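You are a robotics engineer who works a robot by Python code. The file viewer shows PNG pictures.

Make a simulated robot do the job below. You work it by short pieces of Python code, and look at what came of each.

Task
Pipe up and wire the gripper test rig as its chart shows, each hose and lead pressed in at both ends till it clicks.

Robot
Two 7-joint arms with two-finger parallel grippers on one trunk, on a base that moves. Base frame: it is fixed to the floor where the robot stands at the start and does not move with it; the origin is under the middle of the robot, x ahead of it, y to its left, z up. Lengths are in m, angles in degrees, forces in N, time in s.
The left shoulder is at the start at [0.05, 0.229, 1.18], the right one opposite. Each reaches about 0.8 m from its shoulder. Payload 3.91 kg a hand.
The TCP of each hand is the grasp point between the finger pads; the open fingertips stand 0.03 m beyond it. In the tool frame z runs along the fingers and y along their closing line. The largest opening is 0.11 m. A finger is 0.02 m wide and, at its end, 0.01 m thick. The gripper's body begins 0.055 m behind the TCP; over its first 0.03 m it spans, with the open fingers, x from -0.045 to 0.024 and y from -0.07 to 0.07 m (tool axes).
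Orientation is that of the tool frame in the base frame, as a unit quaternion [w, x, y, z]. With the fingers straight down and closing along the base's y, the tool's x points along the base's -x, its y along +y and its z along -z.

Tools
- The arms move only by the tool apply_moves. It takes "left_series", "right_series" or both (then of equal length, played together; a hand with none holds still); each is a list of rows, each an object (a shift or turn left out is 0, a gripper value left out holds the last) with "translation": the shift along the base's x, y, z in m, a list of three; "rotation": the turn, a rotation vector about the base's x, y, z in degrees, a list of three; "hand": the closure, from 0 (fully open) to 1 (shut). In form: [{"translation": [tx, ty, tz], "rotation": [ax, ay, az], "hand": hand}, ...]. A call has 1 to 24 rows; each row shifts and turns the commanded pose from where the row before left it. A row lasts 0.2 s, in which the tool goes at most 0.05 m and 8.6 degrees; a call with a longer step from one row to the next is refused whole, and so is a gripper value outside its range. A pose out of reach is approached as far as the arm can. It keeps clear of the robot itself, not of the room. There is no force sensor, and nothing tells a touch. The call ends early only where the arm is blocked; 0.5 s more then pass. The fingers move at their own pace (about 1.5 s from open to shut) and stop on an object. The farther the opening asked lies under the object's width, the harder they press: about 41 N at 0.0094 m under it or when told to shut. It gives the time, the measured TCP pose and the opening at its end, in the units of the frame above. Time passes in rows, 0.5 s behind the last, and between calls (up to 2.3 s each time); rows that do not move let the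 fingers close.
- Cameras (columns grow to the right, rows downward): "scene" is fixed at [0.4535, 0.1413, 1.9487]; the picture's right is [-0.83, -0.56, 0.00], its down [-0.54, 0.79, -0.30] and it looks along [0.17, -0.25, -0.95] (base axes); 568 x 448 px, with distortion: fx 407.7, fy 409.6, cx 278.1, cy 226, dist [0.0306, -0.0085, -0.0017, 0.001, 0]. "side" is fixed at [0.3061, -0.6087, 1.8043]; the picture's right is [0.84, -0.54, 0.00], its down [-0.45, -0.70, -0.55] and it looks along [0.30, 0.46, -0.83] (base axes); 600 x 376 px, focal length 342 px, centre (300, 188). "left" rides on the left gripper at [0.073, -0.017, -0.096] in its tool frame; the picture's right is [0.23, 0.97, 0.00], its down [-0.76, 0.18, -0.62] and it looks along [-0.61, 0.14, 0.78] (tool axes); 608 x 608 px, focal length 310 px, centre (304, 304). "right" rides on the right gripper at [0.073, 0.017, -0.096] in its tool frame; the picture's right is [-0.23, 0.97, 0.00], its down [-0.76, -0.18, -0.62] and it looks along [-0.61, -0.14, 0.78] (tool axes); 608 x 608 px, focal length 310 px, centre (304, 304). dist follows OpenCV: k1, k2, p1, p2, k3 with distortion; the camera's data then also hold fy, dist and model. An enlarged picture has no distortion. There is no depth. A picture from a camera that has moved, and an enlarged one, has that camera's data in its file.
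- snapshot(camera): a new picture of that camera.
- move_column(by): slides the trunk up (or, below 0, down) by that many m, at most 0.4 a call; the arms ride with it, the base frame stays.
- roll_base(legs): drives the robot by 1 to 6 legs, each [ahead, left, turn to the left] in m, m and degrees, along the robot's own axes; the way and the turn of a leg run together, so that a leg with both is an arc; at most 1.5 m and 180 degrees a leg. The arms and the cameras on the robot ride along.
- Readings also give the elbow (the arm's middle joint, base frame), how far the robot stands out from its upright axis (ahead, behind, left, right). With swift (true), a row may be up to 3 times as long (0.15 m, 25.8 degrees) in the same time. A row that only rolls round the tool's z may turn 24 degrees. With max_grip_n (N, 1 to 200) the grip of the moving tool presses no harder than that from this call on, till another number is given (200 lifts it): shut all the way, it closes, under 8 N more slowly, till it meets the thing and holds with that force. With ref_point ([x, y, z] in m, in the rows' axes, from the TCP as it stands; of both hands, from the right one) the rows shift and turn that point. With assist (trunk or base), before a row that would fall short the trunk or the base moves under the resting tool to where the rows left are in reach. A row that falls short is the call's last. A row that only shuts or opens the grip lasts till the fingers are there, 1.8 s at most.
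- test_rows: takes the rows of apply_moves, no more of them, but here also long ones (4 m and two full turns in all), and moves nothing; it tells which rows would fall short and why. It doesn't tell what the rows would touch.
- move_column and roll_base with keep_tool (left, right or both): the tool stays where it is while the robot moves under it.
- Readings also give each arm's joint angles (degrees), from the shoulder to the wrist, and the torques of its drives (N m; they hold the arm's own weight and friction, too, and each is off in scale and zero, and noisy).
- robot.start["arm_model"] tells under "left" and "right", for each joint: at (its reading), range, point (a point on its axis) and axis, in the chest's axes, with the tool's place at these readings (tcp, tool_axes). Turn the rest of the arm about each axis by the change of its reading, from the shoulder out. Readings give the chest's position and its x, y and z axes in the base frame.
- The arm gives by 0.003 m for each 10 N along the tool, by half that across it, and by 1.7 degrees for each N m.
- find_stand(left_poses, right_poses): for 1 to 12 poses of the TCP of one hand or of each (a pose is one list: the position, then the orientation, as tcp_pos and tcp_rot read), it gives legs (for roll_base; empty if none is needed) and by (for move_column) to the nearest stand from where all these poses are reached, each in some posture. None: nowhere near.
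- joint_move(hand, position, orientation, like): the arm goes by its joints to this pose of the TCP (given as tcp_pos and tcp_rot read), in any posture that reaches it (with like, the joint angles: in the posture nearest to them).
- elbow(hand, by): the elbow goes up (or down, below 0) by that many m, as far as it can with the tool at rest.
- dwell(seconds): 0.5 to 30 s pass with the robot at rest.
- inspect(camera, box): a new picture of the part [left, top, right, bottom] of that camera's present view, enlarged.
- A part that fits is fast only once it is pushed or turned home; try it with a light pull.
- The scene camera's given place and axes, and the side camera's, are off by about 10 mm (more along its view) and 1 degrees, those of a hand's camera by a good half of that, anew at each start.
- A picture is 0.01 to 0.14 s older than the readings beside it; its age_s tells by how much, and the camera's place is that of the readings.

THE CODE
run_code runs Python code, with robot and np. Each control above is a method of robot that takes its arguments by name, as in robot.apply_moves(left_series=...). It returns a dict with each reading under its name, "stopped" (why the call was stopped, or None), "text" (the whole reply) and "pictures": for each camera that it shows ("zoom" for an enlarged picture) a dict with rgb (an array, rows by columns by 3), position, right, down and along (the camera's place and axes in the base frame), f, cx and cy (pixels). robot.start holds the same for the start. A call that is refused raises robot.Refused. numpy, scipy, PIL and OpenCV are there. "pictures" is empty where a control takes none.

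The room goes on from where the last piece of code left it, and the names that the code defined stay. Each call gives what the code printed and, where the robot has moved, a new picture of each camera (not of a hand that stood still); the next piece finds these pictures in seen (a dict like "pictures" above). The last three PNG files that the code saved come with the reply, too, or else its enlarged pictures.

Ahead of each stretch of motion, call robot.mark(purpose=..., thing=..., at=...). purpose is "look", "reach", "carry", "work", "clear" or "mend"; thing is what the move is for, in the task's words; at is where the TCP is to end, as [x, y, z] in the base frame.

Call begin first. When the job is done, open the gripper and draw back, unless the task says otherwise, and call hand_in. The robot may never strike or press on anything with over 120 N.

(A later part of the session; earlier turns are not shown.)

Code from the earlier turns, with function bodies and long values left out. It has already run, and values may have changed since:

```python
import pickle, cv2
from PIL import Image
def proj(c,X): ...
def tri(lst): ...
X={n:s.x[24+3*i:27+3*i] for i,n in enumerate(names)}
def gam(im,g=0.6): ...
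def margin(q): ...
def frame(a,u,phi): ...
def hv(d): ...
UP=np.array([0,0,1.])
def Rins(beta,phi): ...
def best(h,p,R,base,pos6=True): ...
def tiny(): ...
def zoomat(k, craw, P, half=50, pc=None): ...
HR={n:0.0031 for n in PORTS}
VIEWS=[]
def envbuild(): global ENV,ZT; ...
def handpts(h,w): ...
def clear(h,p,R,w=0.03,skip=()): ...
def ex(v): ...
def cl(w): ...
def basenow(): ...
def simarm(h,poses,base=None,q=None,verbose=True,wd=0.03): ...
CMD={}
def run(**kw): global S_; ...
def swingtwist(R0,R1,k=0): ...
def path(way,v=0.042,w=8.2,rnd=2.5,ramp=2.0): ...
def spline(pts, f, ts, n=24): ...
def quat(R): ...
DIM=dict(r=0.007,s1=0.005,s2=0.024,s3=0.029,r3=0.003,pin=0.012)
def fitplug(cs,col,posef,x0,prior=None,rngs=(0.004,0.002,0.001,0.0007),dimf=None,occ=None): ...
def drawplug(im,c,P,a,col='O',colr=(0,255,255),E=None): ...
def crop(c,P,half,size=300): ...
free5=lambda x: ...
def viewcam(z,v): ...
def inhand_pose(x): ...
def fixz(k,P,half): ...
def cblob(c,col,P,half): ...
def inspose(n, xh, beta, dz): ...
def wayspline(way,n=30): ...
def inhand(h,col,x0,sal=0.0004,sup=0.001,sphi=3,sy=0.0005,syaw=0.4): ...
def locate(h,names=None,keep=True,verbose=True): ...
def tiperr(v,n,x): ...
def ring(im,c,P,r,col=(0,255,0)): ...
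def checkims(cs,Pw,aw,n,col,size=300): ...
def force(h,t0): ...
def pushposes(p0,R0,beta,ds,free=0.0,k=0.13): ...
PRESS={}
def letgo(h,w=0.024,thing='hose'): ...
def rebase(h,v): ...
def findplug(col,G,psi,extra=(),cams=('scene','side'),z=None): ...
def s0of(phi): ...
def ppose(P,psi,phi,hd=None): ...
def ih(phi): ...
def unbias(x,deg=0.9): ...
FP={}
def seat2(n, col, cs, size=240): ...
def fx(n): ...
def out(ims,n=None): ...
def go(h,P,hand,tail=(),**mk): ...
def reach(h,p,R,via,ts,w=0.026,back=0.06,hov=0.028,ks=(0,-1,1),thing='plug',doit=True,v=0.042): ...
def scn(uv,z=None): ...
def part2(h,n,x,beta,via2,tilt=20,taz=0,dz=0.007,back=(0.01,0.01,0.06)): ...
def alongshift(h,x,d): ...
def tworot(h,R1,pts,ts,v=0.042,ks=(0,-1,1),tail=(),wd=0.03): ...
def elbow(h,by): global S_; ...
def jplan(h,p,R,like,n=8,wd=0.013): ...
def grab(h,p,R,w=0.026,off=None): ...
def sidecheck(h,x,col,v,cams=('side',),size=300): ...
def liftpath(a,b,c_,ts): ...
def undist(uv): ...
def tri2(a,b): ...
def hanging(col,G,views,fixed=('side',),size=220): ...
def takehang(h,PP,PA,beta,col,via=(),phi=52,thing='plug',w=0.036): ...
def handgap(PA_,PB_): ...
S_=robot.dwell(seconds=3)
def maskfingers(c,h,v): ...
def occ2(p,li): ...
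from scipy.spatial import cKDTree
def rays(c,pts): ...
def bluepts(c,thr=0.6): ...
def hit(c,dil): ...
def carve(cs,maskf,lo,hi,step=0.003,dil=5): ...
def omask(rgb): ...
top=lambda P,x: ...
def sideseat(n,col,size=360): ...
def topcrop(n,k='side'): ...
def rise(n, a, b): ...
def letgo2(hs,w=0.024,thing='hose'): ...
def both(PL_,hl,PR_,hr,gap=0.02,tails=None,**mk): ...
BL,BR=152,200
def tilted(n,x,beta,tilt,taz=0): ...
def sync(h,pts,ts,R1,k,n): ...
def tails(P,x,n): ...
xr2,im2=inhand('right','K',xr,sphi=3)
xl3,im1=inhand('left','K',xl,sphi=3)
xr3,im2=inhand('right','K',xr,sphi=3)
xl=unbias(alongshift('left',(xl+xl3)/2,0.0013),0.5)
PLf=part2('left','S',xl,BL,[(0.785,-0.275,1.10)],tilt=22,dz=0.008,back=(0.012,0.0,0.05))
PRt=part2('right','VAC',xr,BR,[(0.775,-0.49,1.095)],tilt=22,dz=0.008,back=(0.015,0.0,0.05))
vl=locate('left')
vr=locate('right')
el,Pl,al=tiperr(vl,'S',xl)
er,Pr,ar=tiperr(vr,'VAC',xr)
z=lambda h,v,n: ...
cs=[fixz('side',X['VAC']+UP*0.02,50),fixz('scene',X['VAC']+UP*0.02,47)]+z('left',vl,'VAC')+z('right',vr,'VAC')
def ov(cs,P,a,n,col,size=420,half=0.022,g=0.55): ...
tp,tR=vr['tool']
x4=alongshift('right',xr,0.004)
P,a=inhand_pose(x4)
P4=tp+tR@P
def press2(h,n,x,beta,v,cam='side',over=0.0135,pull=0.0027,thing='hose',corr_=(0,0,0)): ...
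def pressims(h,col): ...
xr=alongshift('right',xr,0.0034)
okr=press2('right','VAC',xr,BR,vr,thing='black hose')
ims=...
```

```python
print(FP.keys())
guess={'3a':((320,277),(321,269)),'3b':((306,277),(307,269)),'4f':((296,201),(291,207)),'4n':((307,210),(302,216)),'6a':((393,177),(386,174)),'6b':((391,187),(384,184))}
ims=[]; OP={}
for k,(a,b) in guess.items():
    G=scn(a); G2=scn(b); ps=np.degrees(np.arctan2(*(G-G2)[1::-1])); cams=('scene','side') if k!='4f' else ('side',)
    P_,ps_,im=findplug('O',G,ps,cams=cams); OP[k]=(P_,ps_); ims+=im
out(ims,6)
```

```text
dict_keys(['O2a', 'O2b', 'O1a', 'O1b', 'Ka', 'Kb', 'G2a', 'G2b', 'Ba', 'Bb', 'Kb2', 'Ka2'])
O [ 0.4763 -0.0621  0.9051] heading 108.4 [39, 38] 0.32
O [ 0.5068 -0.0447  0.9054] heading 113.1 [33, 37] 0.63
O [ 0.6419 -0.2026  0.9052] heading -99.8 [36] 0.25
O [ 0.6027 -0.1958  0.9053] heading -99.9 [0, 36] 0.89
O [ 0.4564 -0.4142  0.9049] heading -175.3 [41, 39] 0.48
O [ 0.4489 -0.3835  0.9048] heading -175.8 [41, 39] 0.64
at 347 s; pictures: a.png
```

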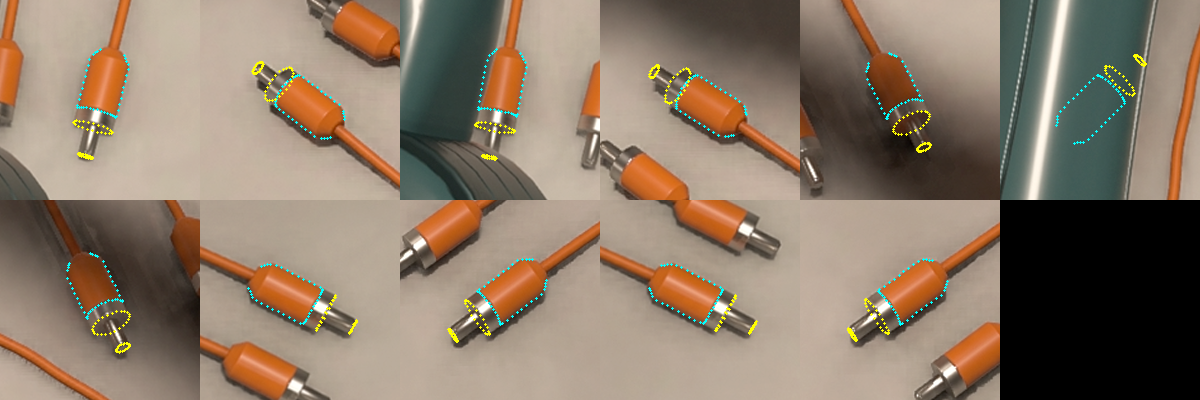

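```python
b=basenow(); print(np.round(b,3))
def bq(h,p,R,b):
    q=best(h,p,R,b); return '--' if q is None else '%d(j7 %d)'%(margin(q),q[6])
for k,(P_,ps_) in OP.items():
    for h in('left','right'):
        print(k,h[0],' '.join('%d/%+d:%s'%(ph,o,bq(h,*ppose(P_,ps_,ph,ps_+o),b)) for ph in (50,62,75) for o in(-18,0,18)))
for ph in (50,62,75):
    for n in('1','5','4'): print(ph,n,'L',[(be,bq('left',*inspose(n,ih(ph),be,0),b),min(d for k,(nn,d) in clear('left',*inspose(n,ih(ph),be,0),0.024).items())) for be in (150,165,180)])
    for n in 'ABC': print(ph,n,'R',[(be,bq('right',*inspose(n,ih(ph),be,0),b),min(d for k,(nn,d) in clear('right',*inspose(n,ih(ph),be,0),0.024).items())) for be in (190,205,220)])
```

```text
[ 0.126 -0.2   -7.9    1.179]
3a l 50/-18:19(j7 9) 50/+0:20(j7 16) 50/+18:20(j7 24) 62/-18:24(j7 8) 62/+0:26(j7 18) 62/+18:25(j7 29) 75/-18:19(j7 4) 75/+0:22(j7 18) 75/+18:24(j7 32)
3a r 50/-18:16(j7 139) 50/+0:30(j7 139) 50/+18:24(j7 115) 62/-18:11(j7 159) 62/+0:23(j7 148) 62/+18:20(j7 125) 75/-18:5(j7 166) 75/+0:17(j7 154) 75/+18:15(j7 133)
3b l 50/-18:19(j7 4) 50/+0:18(j7 11) 50/+18:19(j7 20) 62/-18:24(j7 3) 62/+0:23(j7 13) 62/+18:25(j7 24) 75/-18:25(j7 0) 75/+0:28(j7 14) 75/+18:30(j7 28)
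3b r 50/-18:22(j7 146) 50/+0:23(j7 126) 50/+18:16(j7 103) 62/-18:17(j7 154) 62/+0:18(j7 136) 62/+18:13(j7 112) 75/-18:11(j7 160) 75/+0:12(j7 142) 75/+18:9(j7 121)
4f l 50/-18:46(j7 97) 50/+0:52(j7 119) 50/+18:30(j7 140) 62/-18:46(j7 107) 62/+0:42(j7 129) 62/+18:21(j7 150) 75/-18:44(j7 118) 75/+0:33(j7 137) 75/+18:16(j7 155)
4f r 50/-18:-- 50/+0:-- 50/+18:-- 62/-18:-- 62/+0:-- 62/+18:-- 75/-18:-- 75/+0:1(j7 -32) 75/+18:5(j7 -44)
4n l 50/-18:50(j7 102) 50/+0:48(j7 123) 50/+18:21(j7 150) 62/-18:47(j7 113) 62/+0:36(j7 135) 62/+18:14(j7 157) 75/-18:44(j7 125) 75/+0:26(j7 145) 75/+18:11(j7 160)
4n r 50/-18:-- 50/+0:-- 50/+18:-- 62/-18:-- 62/+0:-- 62/+18:0(j7 -38) 75/-18:6(j7 -6) 75/+0:8(j7 -21) 75/+18:10(j7 -35)
6a l 50/-18:-- 50/+0:3(j7 69) 50/+18:15(j7 90) 62/-18:-- 62/+0:7(j7 79) 62/+18:14(j7 99) 75/-18:5(j7 70) 75/+0:9(j7 89) 75/+18:12(j7 109)
6a r 50/-18:24(j7 49) 50/+0:22(j7 36) 50/+18:19(j7 25) 62/-18:30(j7 58) 62/+0:27(j7 44) 62/+18:25(j7 32) 75/-18:34(j7 68) 75/+0:34(j7 52) 75/+18:30(j7 37)
6b l 50/-18:0(j7 54) 50/+0:12(j7 74) 50/+18:22(j7 92) 62/-18:8(j7 65) 62/+0:14(j7 83) 62/+18:21(j7 102) 75/-18:12(j7 74) 75/+0:15(j7 93) 75/+18:19(j7 112)
6b r 50/-18:26(j7 54) 50/+0:23(j7 40) 50/+18:20(j7 30) 62/-18:31(j7 63) 62/+0:28(j7 48) 62/+18:26(j7 35) 75/-18:33(j7 73) 75/+0:33(j7 58) 75/+18:33(j7 43)
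50 1 L [(150, '48(j7 0)', 4), (165, '32(j7 46)', 4), (180, '20(j7 84)', 4)]
50 5 L [(150, '34(j7 43)', 4), (165, '21(j7 77)', 4), (180, '21(j7 100)', 4)]
50 4 L [(150, '39(j7 38)', -3), (165, '22(j7 71)', 3), (180, '20(j7 96)', 4)]
50 A R [(190, '28(j7 90)', 4), (205, '31(j7 68)', 4), (220, '49(j7 25)', 4)]
50 B R [(190, '26(j7 88)', 4), (205, '32(j7 59)', 4), (220, '53(j7 17)', 4)]
50 C R [(190, '25(j7 83)', 4), (205, '35(j7 51)', 4), (220, '52(j7 9)', 4)]
62 1 L [(150, '46(j7 -8)', 4), (165, '17(j7 26)', 4), (180, '--', 4)]
62 5 L [(150, '19(j7 22)', 4), (165, '--', 4), (180, '5(j7 125)', 4)]
62 4 L [(150, '25(j7 17)', -2), (165, '1(j7 47)', 3), (180, '1(j7 127)', 4)]
62 A R [(190, '6(j7 124)', 4), (205, '7(j7 49)', 4), (220, '33(j7 17)', 4)]
62 B R [(190, '2(j7 109)', 4), (205, '11(j7 37)', 4), (220, '41(j7 14)', 4)]
62 C R [(190, '0(j7 81)', 4), (205, '17(j7 24)', 4), (220, '49(j7 16)', 4)]
75 1 L [(150, '47(j7 -17)', 4), (165, '14(j7 128)', 4), (180, '--', 4)]
75 5 L [(150, '15(j7 127)', 4), (165, '--', 4), (180, '--', 4)]
75 4 L [(150, '20(j7 128)', -1), (165, '1(j7 133)', 3), (180, '--', 4)]
75 A R [(190, '--', 4), (205, '0(j7 150)', 4), (220, '22(j7 18)', 4)]
75 B R [(190, '--', 4), (205, '6(j7 142)', 4), (220, '37(j7 1)', 4)]
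75 C R [(190, '--', 4), (205, '11(j7 138)', 4), (220, '50(j7 -2)', 4)]
at 347 s; pictures: none, as the robot has not moved
```

```python
letgo('left',thing='black hose at S')
p4,R4=ppose(*OP['4n'],50,OP['4n'][1]-6)
PLf=reach('left',p4,R4,[(0.65,-0.20,1.07)],[0.45],back=0.06,doit=False,hov=0.035)
p6,R6=ppose(*OP['6a'],52,OP['6a'][1]-6); print(p6,clear('right',p6,R6,0.026))
PRt=reach('right',p6,R6,[(0.60,-0.47,1.08)],[0.4],back=0.06,doit=False,hov=0.04)
print(handgap(PLf+[(p4,R4)],PRt), handgap([inspose('A',ih(50),155,0.02)],PRt[-1:]))
```

```text
tau -119 score 20 left 21 rows; min margin [94. 39. 71. 40. 23. 40. 46.] end [ 63.  42. -71.  92. -76.  68. 122.] {'fing': ('table', 1, 20), 'body': ('sol', 37, 20), 'cam': ('table', 38, 20), 'wrist': ('sol', 69, 20)}
elbow low [0.4504 0.1827 1.075 ]
[ 0.4863 -0.413   0.9287] {'fing': ('table', 1), 'body': ('table', 59), 'cam': ('table', 42), 'wrist': ('table', 84)}
tau 29 score 15 right 16 rows; min margin [ 58.  51.  27.  44.  62.  19. 129.] end [  98.   28. -120.   87.  -53.   91.   42.] {'fing': ('plugVAC', 1, 0), 'body': ('table', 59, 15), 'cam': ('table', 42, 15), 'wrist': ('table', 84, 15)}
elbow low [ 0.4039 -0.6004  1.207 ]
0.122 0.105
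at 349 s; pictures: scene, left, side
```

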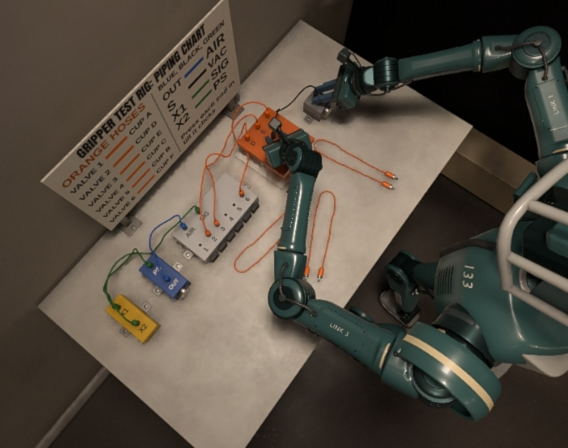

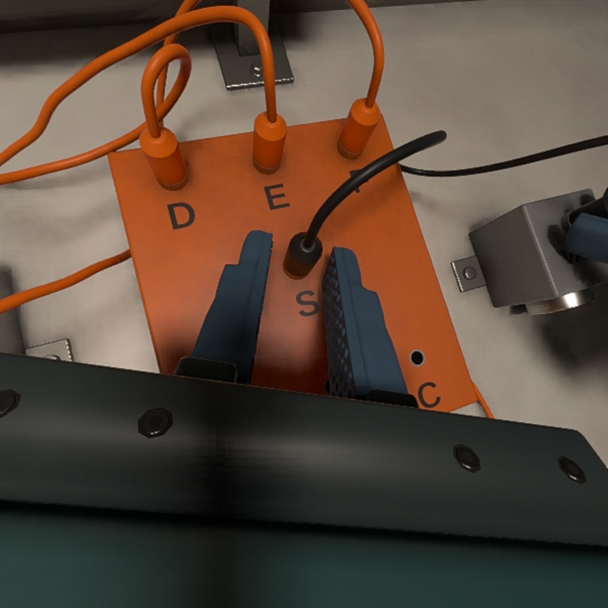

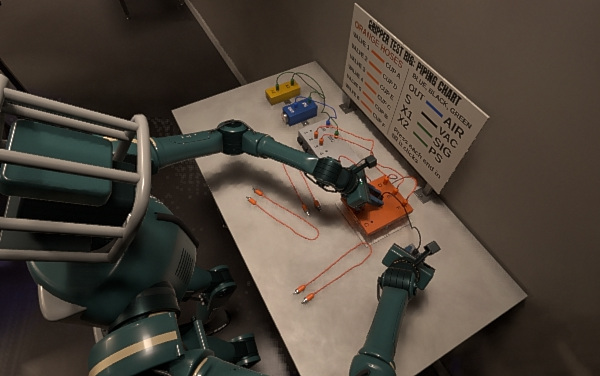

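```python
pR,RR=CMD['right']; PRt=path([CMD['right'],(pR-RR[:,2]*0.09,RR)],v=0.03)
both(PLf,cl(0.026),PRt,cl(0.026),purpose='reach',thing='plug of the orange hose for valve 1',at=p4.tolist())
vl=locate('left'); vr=locate('right'); G=OP['4n'][0]
zl=viewcam(zoomat('left',vl['raw'],G,50),vl)
P_,ps_,ims=findplug('O',G,OP['4n'][1],extra=[zl]); ims=[cv2.resize(i,(240,240)) for i in ims]
for n in('S','VAC'): ims+=seat2(n,'K',[viewcam(zoomat('right',vr['raw'],X[n]+UP*0.012,50),vr)]+fx(n))
out(ims,3)
```

```text
handgap 0.119
test: every row is in reach
t 352.9 left [0.6103, -0.1666, 0.9643] lag [ 1.1 -0.6  0.6] [0.03 0.03 0.03] w 0.0264 q [45.8, 29.4, -36.2, 93.4, -95.5, 92.1, 126.8] elb [0.4314, 0.1346, 0.9964] cz 1.1773
t 352.9 right [0.6773, -0.5057, 1.0408] lag [-0.3 -0.1  0.4] [0.03 0.02 0.21] w 0.0259 q [111.8, 55.4, -120.8, 101.2, -100.8, 29.4, 27.1] elb [0.2891, -0.6991, 1.2395] cz 1.1773
left sees A B | cost 3.3 sd [0.72 0.43 0.85] true-cmd [ 1.44 -0.32 -1.13] [-0.    0.05  0.1 ]
right sees A B C | cost 1.2 sd [0.4  0.48 0.76] true-cmd [-0.41 -0.01  0.06] [ 0.11 -0.03  0.08]
O [ 0.6033 -0.1964  0.9057] heading -99.9 [18, 36, 44] 2.09
seat S [ 0.76 -0.26 -0.42] [58, 48, 46] 1.48
seat VAC [ 0.66  0.37 -0.13] [41, 42, 41] 1.28
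at 353 s; pictures: scene, right, left, side, a.png
```

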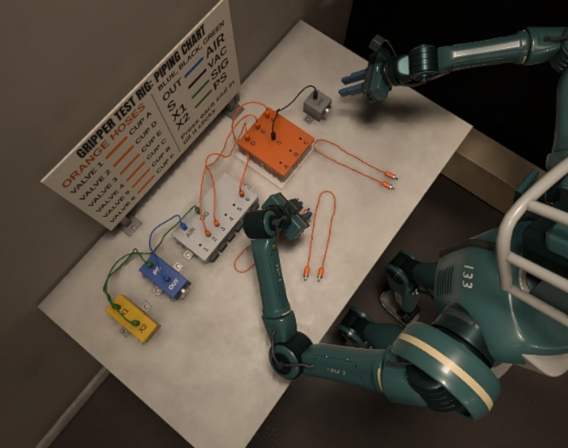

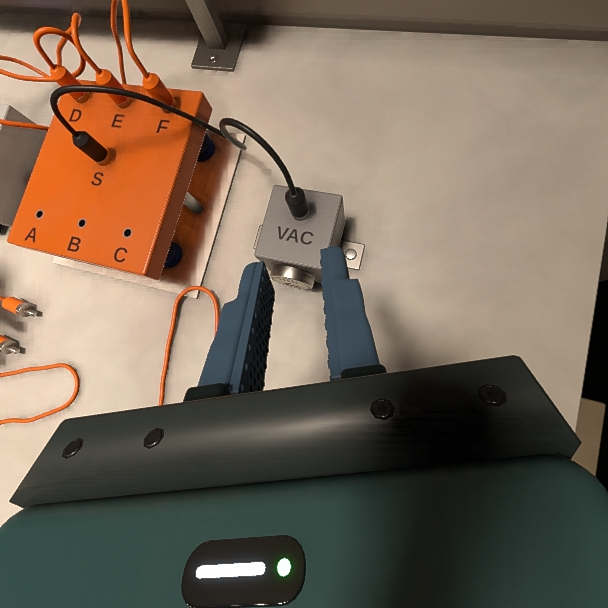

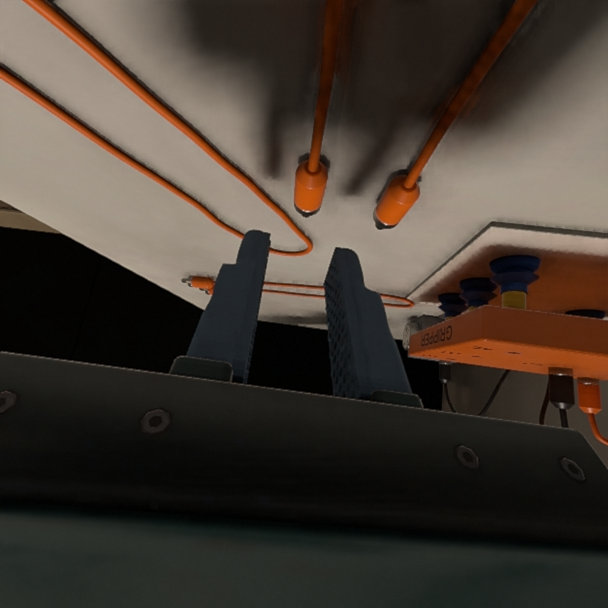

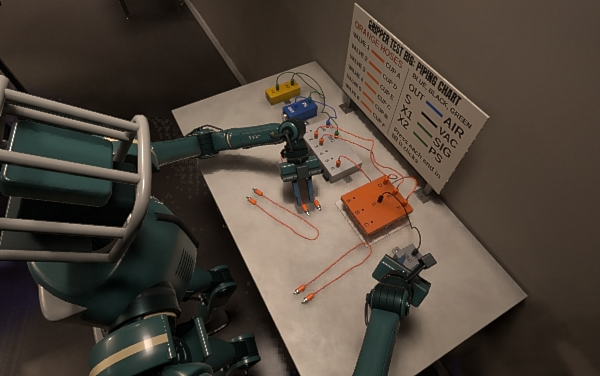

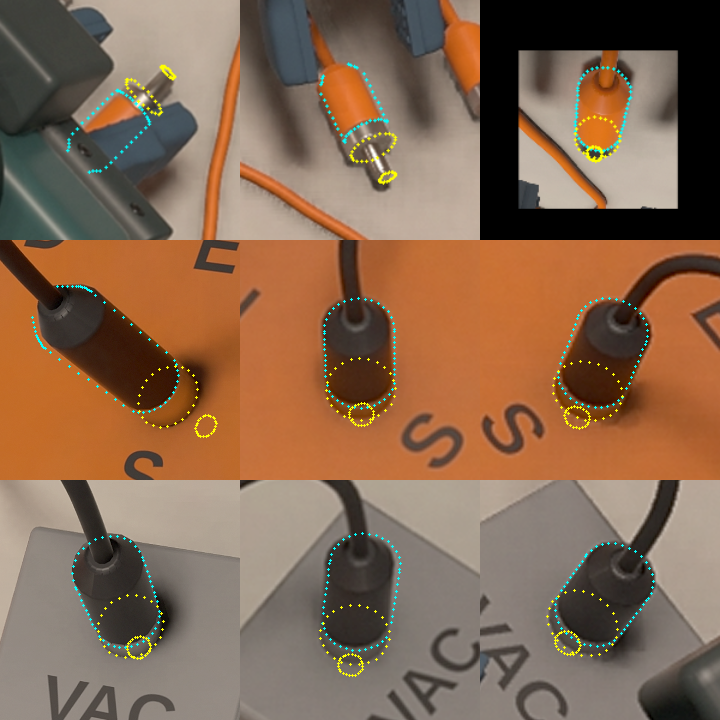

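```python
robot.mark(purpose='reach',thing='plug of the orange hose for valve 1',at=p4.tolist())
elbow('left',0.11)
p4,R4=ppose(OP['4n'][0]*0.6+P_*0.4,ps_,50,OP['4n'][1]-6)
grab('left',p4,R4)
xl,im=inhand('left','O',ih(50),sphi=3); vl=locate('left')
out([im]+sidecheck('left',xl,'O',vl,size=340))
```

```text
None
t 354.3 left [0.6102, -0.1666, 0.9643] lag [ 1.  -0.6  0.6] [-0.02 -0.15  0.  ] w 0.0264 q [70.5, 43.2, -75.2, 93.5, -71.9, 67.2, 123.9] elb [0.4568, 0.187, 1.1044] cz 1.1791
left sees A B | cost 3.4 sd [0.73 0.43 0.86] true-cmd [ 1.28 -0.22 -0.95] [ 0.05 -0.07  0.07]
t 356.4 left [0.6087, -0.1673, 0.9292] lag [-0.8 -1.1  0.3] [-0.02 -0.15  0.  ] w 0.0122 q [68.5, 42.7, -77.9, 91.7, -72.3, 64.0, 120.9] elb [0.455, 0.1827, 1.0952] cz 1.1773
inhand phi 50.3 yaw 0.1  tip shift mm along 0.02 up 0.20 y 0.11 [13] 0.78
left sees  | cost 0.0 sd [0.9 0.9 0.9] true-cmd [-1.13 -0.38  0.06] [ 0.03  0.   -0.09]
side px per mm along [2.1 6. ] tip px [194. 239.]
at 356 s; pictures: scene, left, side, a.png
```

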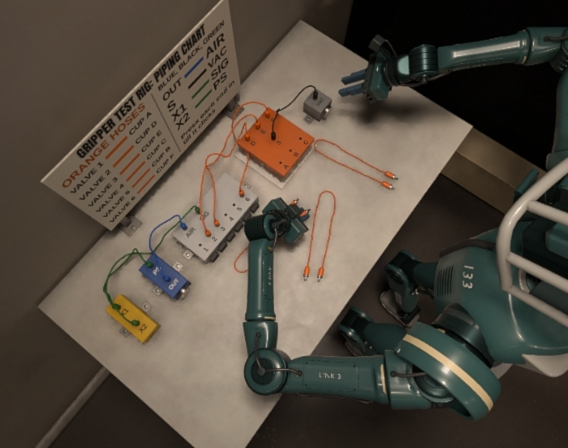

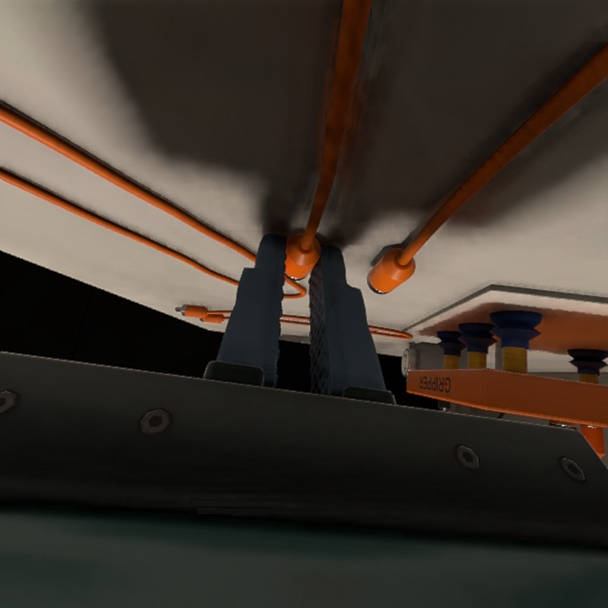

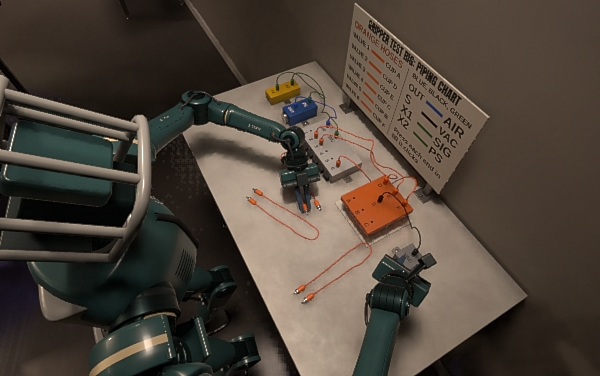

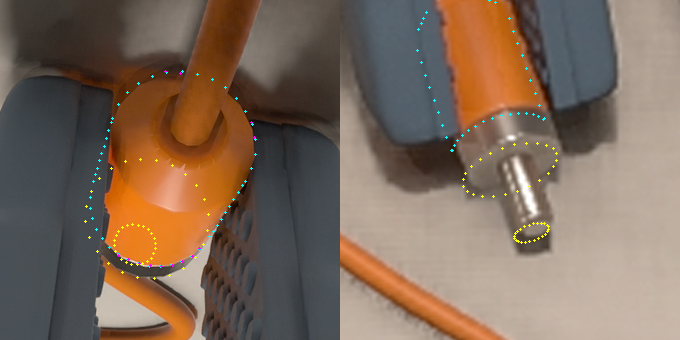

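```python
BL=150; pi_,Ri=inspose('1',xl,BL,DIM['pin']+0.008); p=CMD['left'][0]
P=tworot('left',Ri,[p+UP*0.05,np.array([0.59,-0.06,1.05]),np.array([0.62,0.07,1.06]),np.array([0.675,0.105,1.04])],[0.02,0.35,0.8,1],wd=0.013)
go('left',P,1.0,purpose='carry',thing='orange hose to valve 1',at=pi_.tolist())
vl=locate('left'); xl2,im=inhand('left','O',xl,sphi=2); out([im]+sidecheck('left',xl2,'O',vl,size=340))
```

```text
tau 122 score 19 jump at 15 19 [ 109.   89. -106.  119.  -85.   48.   25.] [  6.  89.  -3. 118. -89.  47.  18.]
left 19 rows; min margin [61. 58. 41. 24. 63. 48. 50.] end [  16.   78.  -11.  112. -101.   49.    2.] {'fing': ('table', 12, 0), 'body': ('sol', 44, 0), 'cam': ('table', 48, 0), 'wrist': ('sol', 77, 0)}
elbow low [0.4573 0.1878 1.0993]
test: every row is in reach
t 360.7 left [0.6727, 0.103, 1.0397] lag [-2.3 -2.  -0.3] [0.09 0.1  0.13] w 0.0122 q [64.4, 86.4, -66.3, 111.9, -95.8, 38.8, 4.7] elb [0.2853, 0.323, 1.1707] cz 1.1773
left sees 1 4 5 | cost 0.7 sd [0.43 0.43 0.48] true-cmd [-1.55 -0.31 -0.74] [-0.1   0.15  0.04]
inhand phi 48.7 yaw 0.7  tip shift mm along 0.04 up -0.73 y 0.29 [18] 0.55
side px per mm along [0.4 5.2] tip px [174. 229.]
at 361 s; pictures: scene, left, side, a.png
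```

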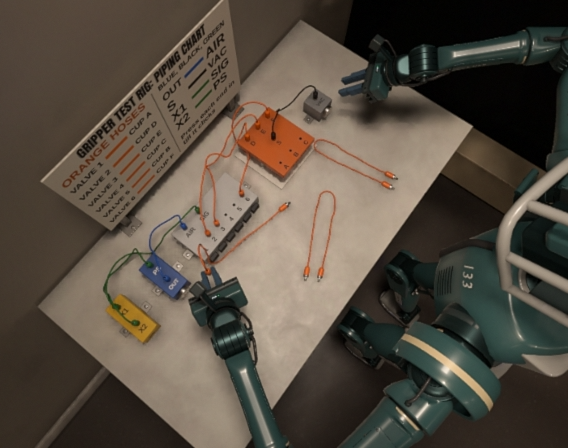

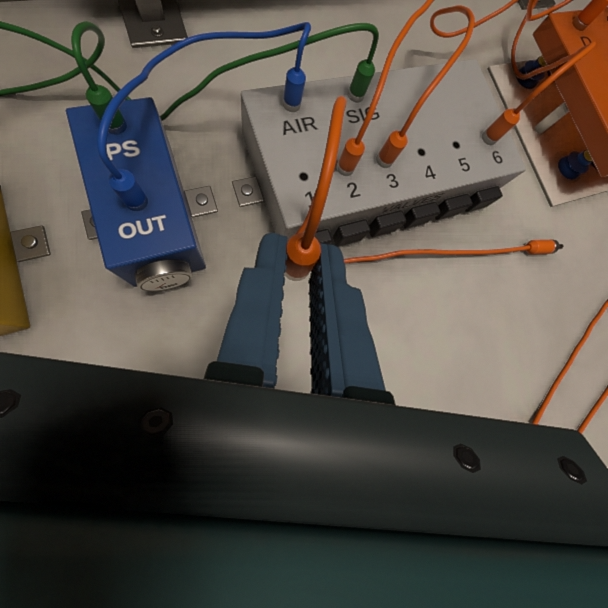

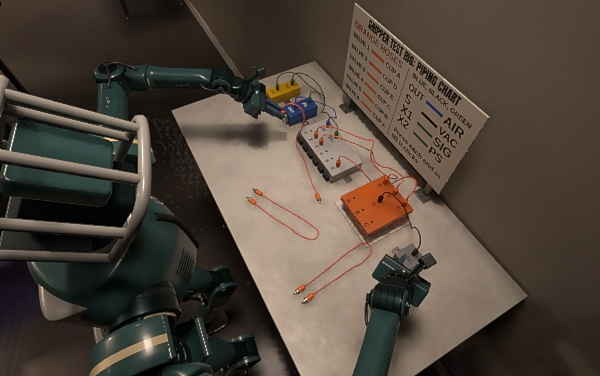

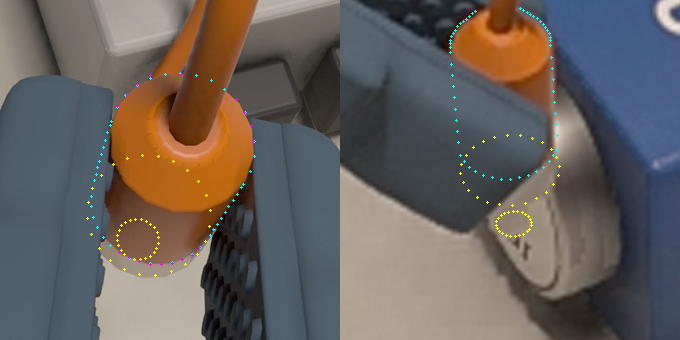

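```python
rebase('left',vl); xl=unbias(xl*0.4+xl2*0.6,0.3); xl[4]*=0.5
P=part2('left','1',xl,BL,[(0.715,0.10,1.085),(0.765,0.065,1.085)],tilt=24,taz=232,dz=0.012,back=(0.0,0.004,0.045))
go('left',P,1.0,purpose='carry',thing='orange hose to valve 1',at=P[-1][0].tolist())
vl=locate('left'); el,Pl,al=tiperr(vl,'1',xl); xl2,im=inhand('left','O',xl,sphi=2)
out([im]+checkims([fixz('side',X['1'],50),fixz('scene',X['1'],47)],Pl,al,'1','O',size=340))
```

```text
left 10 rows; min margin [104.  61.  84.  30.  38.  63. 163.] end [  58.   66.  -58.   96. -107.   43.    6.] {'fing': ('plug2', 10, 9), 'body': ('plugOUT', 56, 9), 'cam': ('plugOUT', 131, 9), 'wrist': ('plugOUT', 103, 9)}
test: every row is in reach
t 363.1 left [0.753, 0.0551, 0.9991] lag [ 1.  -2.   1.2] [-0.07 -0.1   0.07] w 0.0122 q [64.4, 67.4, -67.5, 96.2, -105.5, 40.1, 7.4] elb [0.3695, 0.28, 1.1265] cz 1.1788
left sees 4 5 | cost 0.4 sd [0.44 0.42 0.71] true-cmd [-0.02 -0.59  0.03] [-0.14 -0.15  0.23]
 tip-port mm [ 0.13 -0.61 12.11] lean deg [ 0.15 -0.14]
inhand phi 48.5 yaw 0.5  tip shift mm along -0.01 up -0.51 y 0.11 [17] 0.37
at 363 s; pictures: scene, left, side, a.png
```

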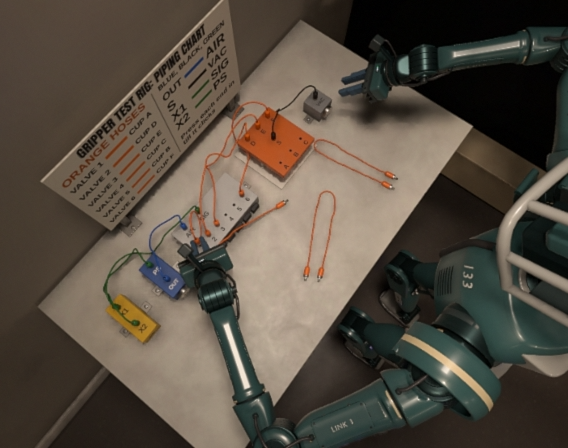

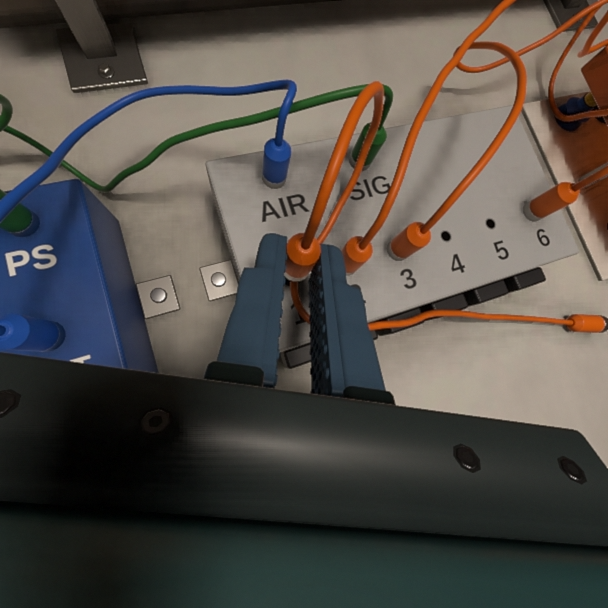

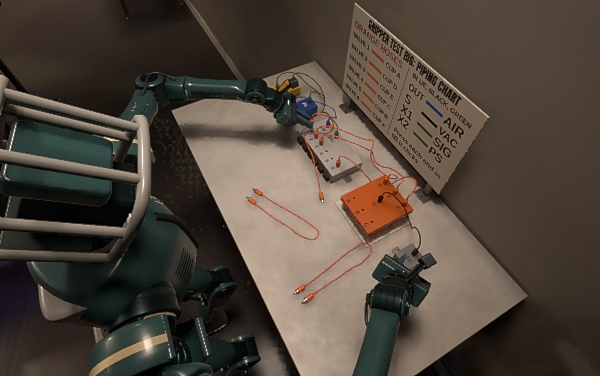

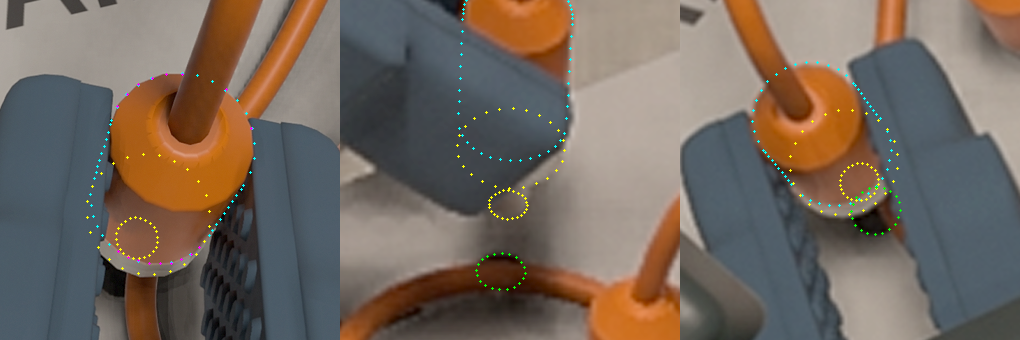

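```python
rebase('left',vl); pi_,Ri=inspose('1',xl,BL,DIM['pin']+0.010); p,R=CMD['left']
W=[CMD['left']]+[(np.array(a),Ri) for a in ((0.735,0.055,1.025),(0.66,0.025,1.025),(0.635,0.03,0.985),(0.66,0.08,0.975),(0.705,0.10,0.992))]
P=path(wayspline(W,50),v=0.03); simarm('left',P,wd=0.013)
go('left',P,1.0,purpose='mend',thing='lay the orange hose clear of valve 1',at=pi_.tolist())
```

```text
left 11 rows; min margin [101.  63.  68.  21.  42.  71. 142.] end [ 69.  80. -78. 104. -98.  33.   3.] {'fing': ('plug2', 11, 0), 'body': ('plugOUT', 62, 0), 'cam': ('plugOUT', 135, 10), 'wrist': ('plugOUT', 110, 0)}
test: every row is in reach
t 365.8 left [0.7057, 0.1002, 0.9928] lag [0.7 0.2 0.8] [ 0.34  0.11 -0.43] w 0.0122 q [63.5, 79.4, -71.2, 103.8, -98.7, 34.7, 2.4] elb [0.3167, 0.3115, 1.1478] cz 1.1784
at 366 s; pictures: scene, left, side
```

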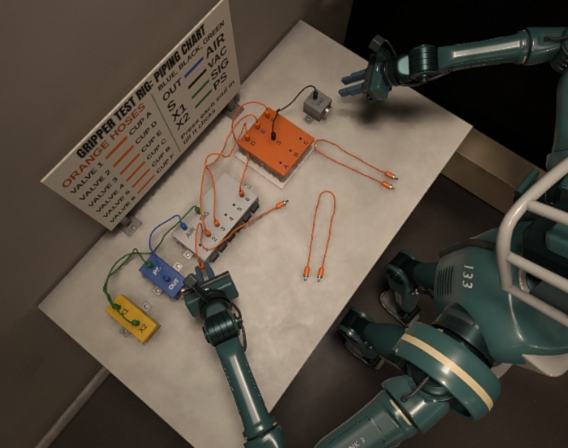

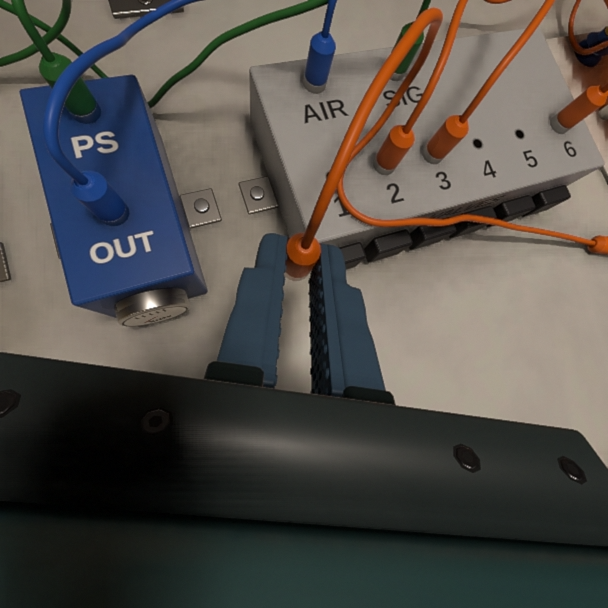

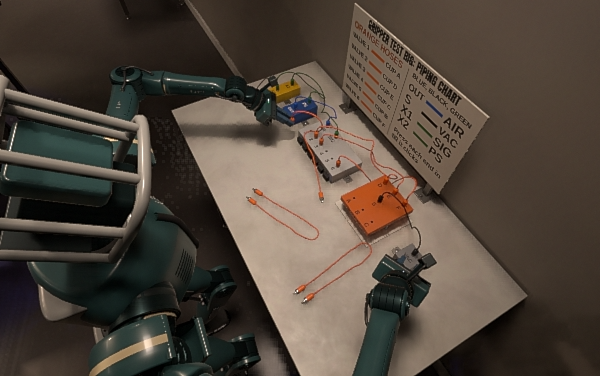

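```python
vl=locate('left'); cL=viewcam(vl['raw'],vl); cL['rgb']=robot.snapshot(camera='left')['pictures']['left']['rgb']
G=np.array([0.74,0.0,0.96]); cs=[fixz('scene',G,60),fixz('side',G,60)]
ims=[cv2.resize(gam(c['rgb'],0.8),None,fx=1.25,fy=1.25) for c in cs]
Image.fromarray(ims[0]).save('a.png'); Image.fromarray(ims[1]).save('b.png')
HO=carve(cs+[cL],omask,(0.62,-0.16,0.895),(0.86,0.12,1.08),step=0.002,dil=3); print(len(HO))
from scipy.cluster.vq import kmeans2
c,_=kmeans2(HO,40,minit='++',seed=1); print(np.round(c[np.argsort(-c[:,1])],3))
```

```text
left sees 4 5 | cost 0.6 sd [0.5  0.51 0.72] true-cmd [ 0.64 -0.24 -0.4 ] [ 0.3   0.15 -0.37]
9005
[[ 0.726  0.089  0.986]
 [ 0.733  0.081  1.018]
 [ 0.745  0.063  1.031]
 [ 0.761  0.048  1.03 ]
 [ 0.766  0.042  0.946]
 [ 0.774  0.033  1.024]
 [ 0.739  0.033  0.947]
 [ 0.785  0.033  0.919]
 [ 0.784  0.03   0.933]
 [ 0.782  0.026  0.951]
 [ 0.79   0.017  0.972]
 [ 0.783  0.016  1.013]
 [ 0.798  0.016  0.908]
 [ 0.739  0.013  0.929]
 [ 0.77   0.013  0.97 ]
 [ 0.731  0.012  0.948]
 [ 0.771  0.011  0.953]
 [ 0.724  0.01   0.966]
 [ 0.795  0.006  0.936]
 [ 0.788  0.002  0.995]
 [ 0.729 -0.008  0.937]
 [ 0.738 -0.008  0.914]
 [ 0.721 -0.01   0.96 ]
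 [ 0.809 -0.016  0.959]
 [ 0.758 -0.02   1.027]
 [ 0.768 -0.022  0.959]
 [ 0.724 -0.024  0.943]
 [ 0.773 -0.027  0.99 ]
 [ 0.729 -0.03   0.924]
 [ 0.733 -0.036  0.907]
 [ 0.72  -0.043  0.938]
 [ 0.789 -0.051  1.001]
 [ 0.721 -0.055  0.925]
 [ 0.846 -0.058  0.946]
 [ 0.712 -0.071  0.925]
 [ 0.706 -0.088  0.921]
 [ 0.699 -0.104  0.919]
 [ 0.763 -0.123  0.968]
 [ 0.763 -0.125  0.959]
 [ 0.764 -0.125  0.95 ]]
at 366 s; pictures: a.png, b.png
```

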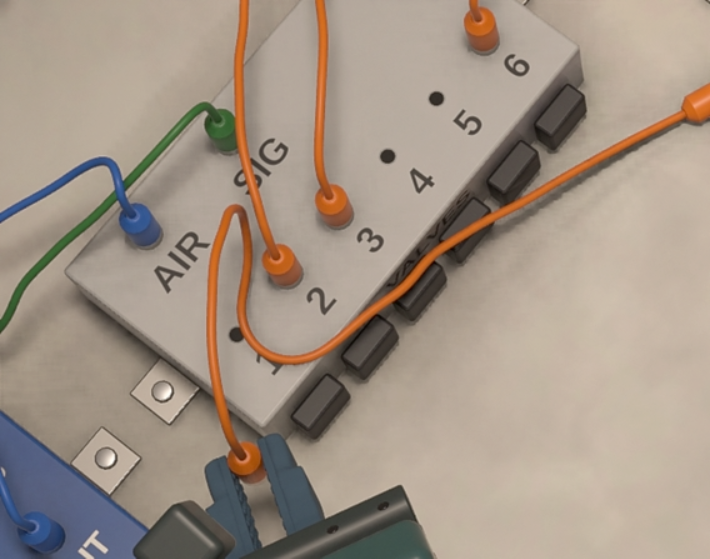

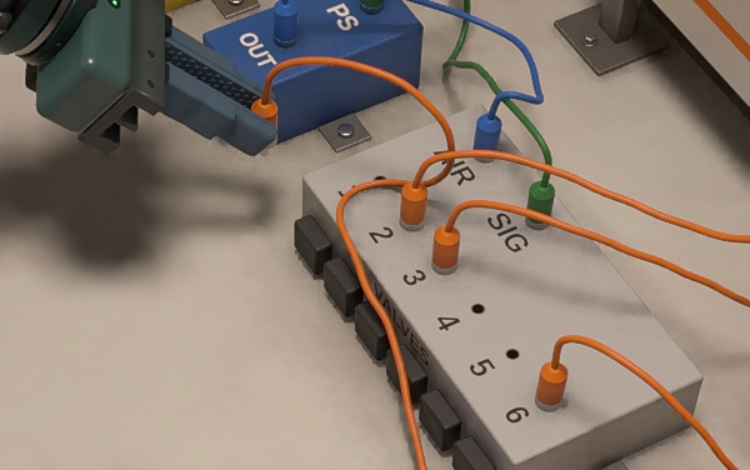

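```python
rebase('left',vl); p,R=CMD['left']
Rtop=ex(np.radians(25)*hv(-50+90))@R; f=swingtwist(R,Rtop)
PLf=path(spline([p,(0.69,0.095,1.09),(0.645,0.02,1.21),(0.615,-0.04,1.295)],f,[0,0.3,0.7,1]),v=0.028,ramp=3.5); Q=simarm('left',PLf,wd=0.013)
PRt=tworot('right',Rins(218,50),[np.array([0.62,-0.36,1.05]),np.array([0.585,-0.21,1.02])],[0.5,1],wd=0.036,v=0.03)
both(PLf,1.0,PRt,cl(0.036),purpose='mend',thing='lift the orange hose off the block so the right hand can take its other plug',at=PLf[-1][0].tolist())
```

```text
left 17 rows; min margin [ 38.  67.  56.  35.  65.  15. 147.] end [132.  48. -91.  97. -77.  96.  24.] {'fing': ('sol', 35, 0), 'body': ('plugOUT', 89, 0), 'cam': ('plugOUT', 137, 0), 'wrist': ('table', 130, 0)}
tau -12 score 13 right 13 rows; min margin [ 61.  50.  30.  25.  28.  61. 114.] end [  86.   27.  -93.  117. -136.   54.   58.] {'fing': ('plugVAC', 66, 0), 'body': ('table', 126, 12), 'cam': ('plugVAC', 191, 0), 'wrist': ('table', 153, 12)}
elbow low [ 0.4079 -0.5933  1.1574]
handgap 0.196
test: every row is in reach
t 369.6 left [0.6153, -0.0404, 1.2957] lag [ 0.3 -0.4  0.7] [-0.01 -0.52  0.23] w 0.0122 q [117.9, 46.6, -71.7, 96.9, -85.0, 106.0, 26.0] elb [0.4316, 0.2068, 1.2909] cz 1.179
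t 369.6 right [0.5854, -0.2102, 1.0217] lag [ 0.4 -0.2  1.7] [-0.32  0.12 -0.14] w 0.0361 q [100.5, 25.0, -107.6, 116.8, -135.7, 45.4, 70.6] elb [0.4101, -0.5828, 1.2253] cz 1.179
at 370 s; pictures: scene, right, left, side
```

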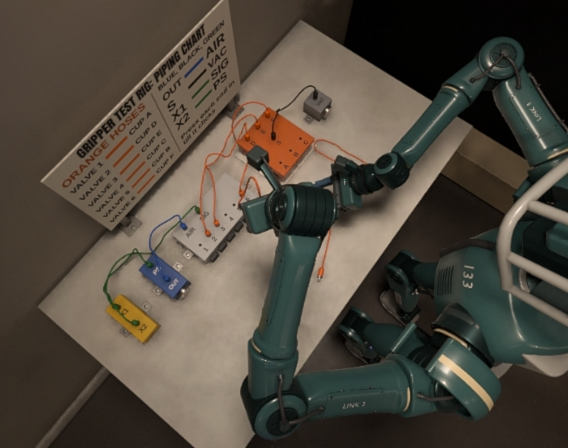

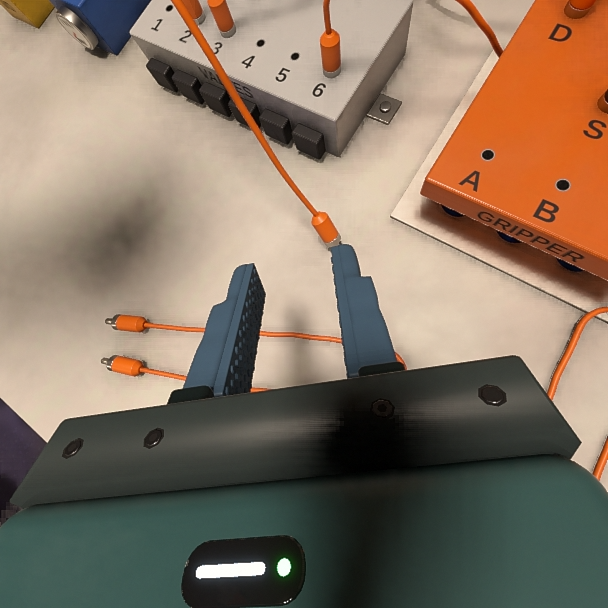

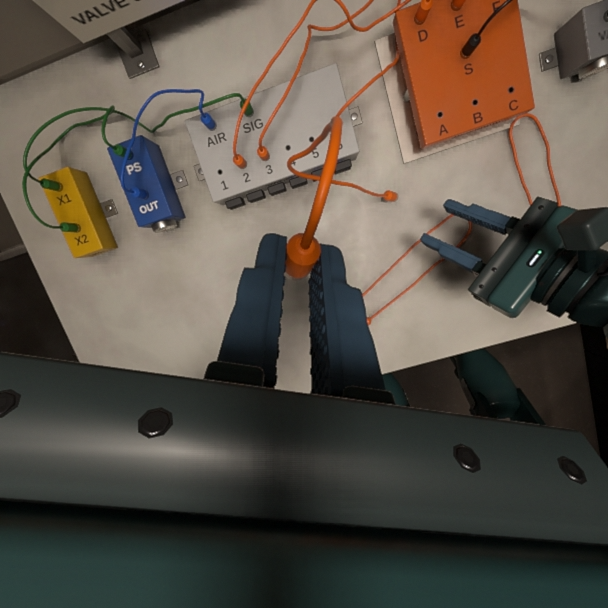

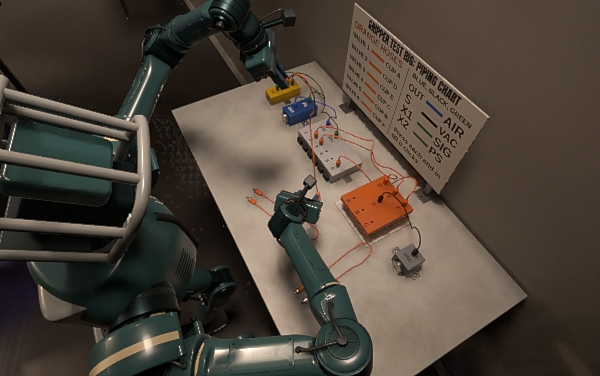

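```python
vl=locate('left'); vr=locate('right'); cl_=viewcam(vl['raw'],vl); cr_=viewcam(vr['raw'],vr)
G=tri([(cl_,(389,196)),(cr_,(324,226))]); print(G)
PP,PA,ims=hanging('O',G,[vl,vr],fixed=('side',),size=340); print('tip z above table',(PP+PA*0.0115)[2]-ZT,'tilt',np.degrees(np.arccos(-PA[2]))); out(ims)
```

```text
left sees 1 4 5 A B C | cost 1.3 sd [0.58 0.68 0.43] true-cmd [-0.6   0.37  1.  ] [-0.13 -0.47  0.19]
right sees 1 4 5 A B | cost 2.4 sd [0.37 0.36 0.32] true-cmd [-0.01 -0.86  0.57] [-0.19  0.15 -0.11]
[ 0.658  -0.1719  0.9199]
[ 0.6569 -0.172   0.9284] [ 0.6598 -0.1735  0.904 ] [ 0.0572 -0.1752 -0.9829] [42, 36, 35] 1.13
tip z above table -0.005519525002661396 tilt 10.618678842429915
at 370 s; pictures: a.png
```

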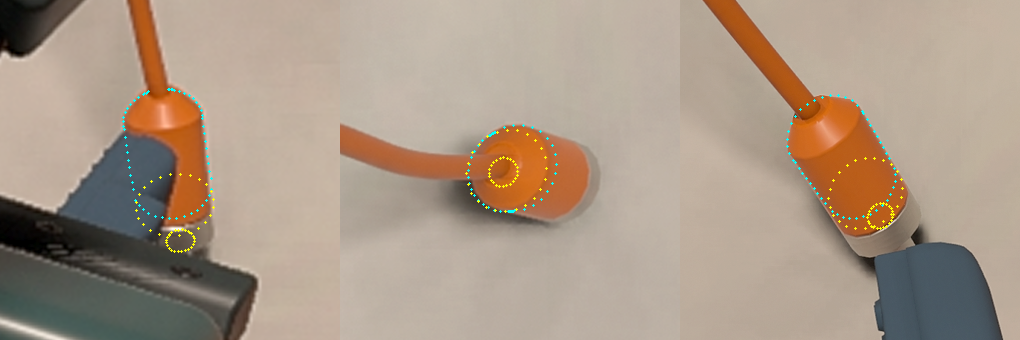

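```python
def hang2(col,G,a0,views,fixed=('side',),size=340):
    cs=[fixz(k,G,50 if k=='side' else 47) for k in fixed]+[viewcam(zoomat(v['k'],v['raw'],G,50),v) for v in views]
    G=tri([cblob(k,col,G,0.03) for k in cs]); bestf=None
    for a in a0:
        a=np.array(a,float); a/=np.linalg.norm(a)
        x,ne,md,E=fitplug(cs,col,free5,np.r_[G+a*0.016,np.arctan2(a[1],a[0])/10,np.arcsin(a[2])/10],prior=[0.01,0.01,0.01,0.1,0.05],rngs=(0.005,0.003,0.002,0.001,0.0007))
        sc=md-0.01*sum(ne)
        if bestf is None or sc<bestf[0]: bestf=(sc,x,ne,md)
    _,x,ne,md=bestf; P,a=free5(x); print(P,a,ne,round(md,2),'tip above table %.1f mm, tilt %.1f'%(((P+a*0.0115)[2]-ZT)*1e3,np.degrees(np.arccos(-a[2]))))
    return P,a,[drawplug(gam(k['rgb'],0.8).copy(),k,P,a,col) for k in [crop(c,P-a*0.01,0.03,size) for c in cs]]
PP,PA,ims=hang2('O',np.array([0.658,-0.175,0.921]),[(0.05,-0.62,-0.78),(0.05,-0.5,-0.86)],[vl,vr]); out(ims)
```

```text
[ 0.6547 -0.1807  0.9077] [-0.1699 -0.5028 -0.8475] [28, 42, 59] 0.81 tip above table -0.2 mm, tilt 32.1
at 370 s; pictures: a.png
```

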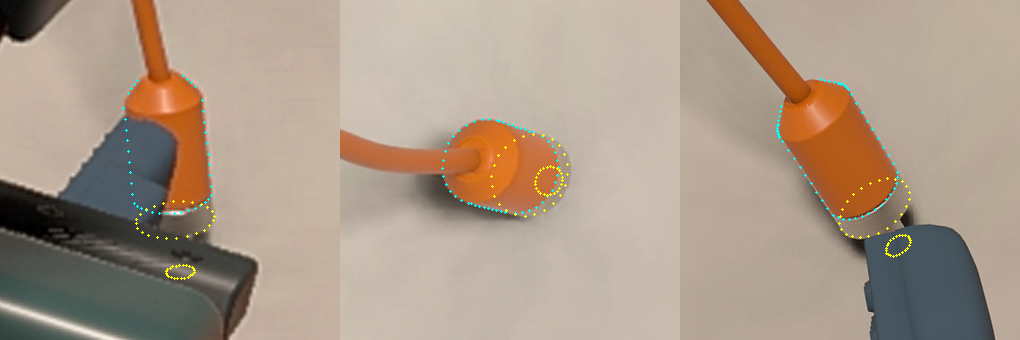

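```python
for c_,h in ((cl_,'left'),(cr_,'right')): c_['rgb']=robot.snapshot(camera=h)['pictures'][h]['rgb']
zs=fixz('side',np.array([0.66,-0.10,1.02]),70)
HP=carve([cl_,zs],omask,(0.62,-0.17,0.94),(0.70,-0.02,1.15),step=0.002,dil=3)
for z_ in np.arange(0.94,1.15,0.03):
    q=HP[(HP[:,2]>=z_)&(HP[:,2]<z_+0.03)]
    if len(q): print(round(z_,2),np.median(q,0),q.std(0),len(q))
def hangpose(PP,PA,b,phi):
    u=hv(b); u=u-(u@PA)*PA; u/=np.linalg.norm(u); R=frame(PA,u,phi); return PP-PA*0.0195-R@[0,0,0.019],R,u
A=np.concatenate([handpts('right',0.036)[k] for k in('body','cam','wrist')]); T=cKDTree(HP)
for b_ in (190,205,220,235):
  for phi in (50,55):
    p,R,u=hangpose(PP,PA,b_,phi)
    print(b_,phi,bq('right',p,R,basenow()),clear('right',p,R,0.036)['fing'],'hose',T.query(p+A@R.T)[0].min().round(3),handgap([CMD['left']],[(p,R)]))
tiny()
```

```text
0.94 [ 0.662 -0.152  0.954] [0.0183 0.0351 0.0088] 752
0.97 [ 0.672 -0.126  0.986] [0.0167 0.03   0.0086] 1007
1.0 [ 0.674 -0.118  1.014] [0.0156 0.0266 0.0086] 1482
1.03 [ 0.678 -0.106  1.044] [0.0142 0.0246 0.0087] 1413
1.06 [ 0.684 -0.086  1.074] [0.0131 0.0214 0.0088] 1352
1.09 [ 0.69  -0.082  1.102] [0.0092 0.0147 0.0083] 1345
1.12 [ 0.682 -0.076  1.128] [0.0128 0.019  0.0087] 470
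190 50 12(j7 57) ('table', 0) hose 0.0 0.151
190 55 14(j7 62) ('table', 0) hose 0.003 0.171
205 50 18(j7 46) ('table', 1) hose 0.0 0.142
205 55 21(j7 51) ('table', 1) hose 0.001 0.162
220 50 23(j7 32) ('table', 4) hose 0.001 0.139
220 55 26(j7 35) ('table', 4) hose 0.001 0.159
235 50 26(j7 11) ('table', 8) hose 0.001 0.147
235 55 29(j7 13) ('table', 7) hose 0.001 0.167
at 370 s; pictures: t.png
```

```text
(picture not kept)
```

```python
HP=carve([cl_,cr_,zs],omask,(0.62,-0.17,0.94),(0.72,-0.02,1.15),step=0.002,dil=3)
for z_ in np.arange(0.94,1.15,0.02):
    q=HP[(HP[:,2]>=z_)&(HP[:,2]<z_+0.02)]
    if len(q): print(round(z_,2),np.median(q,0),q.std(0),len(q))
T=cKDTree(HP)
for b_ in (205,220,235):
  for phi in (50,56):
    p,R,u=hangpose(PP,PA,b_,phi)
    print(b_,phi,'cam at',p+R@[0.08,0.017,-0.1],'hose',T.query(p+A@R.T)[0].min().round(3))
tiny()
```

```text
0.94 [ 0.666 -0.146  0.948] [0.0207 0.038  0.0058] 625
0.96 [ 0.673 -0.128  0.968] [0.02   0.0356 0.0057] 576
0.98 [ 0.672 -0.126  0.99 ] [0.0167 0.0279 0.0057] 672
1.0 [ 0.672 -0.122  1.01 ] [0.0162 0.0264 0.0057] 879
1.02 [ 0.672 -0.116  1.028] [0.0143 0.0232 0.0056] 776
1.04 [ 0.666 -0.12   1.046] [0.0105 0.0166 0.0054] 335
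1.06 [ 0.654 -0.14   1.064] [0.0025 0.0041 0.0039] 71
205 50 cam at [ 0.6519 -0.1258  1.0613] hose 0.001
205 56 cam at [ 0.6382 -0.1319  1.0619] hose 0.0
220 50 cam at [ 0.6611 -0.1325  1.0634] hose 0.001
220 56 cam at [ 0.6493 -0.1415  1.0654] hose 0.0
235 50 cam at [ 0.6726 -0.1372  1.0639] hose 0.001
235 56 cam at [ 0.6638 -0.1489  1.0669] hose 0.0
at 370 s; pictures: t.png
```

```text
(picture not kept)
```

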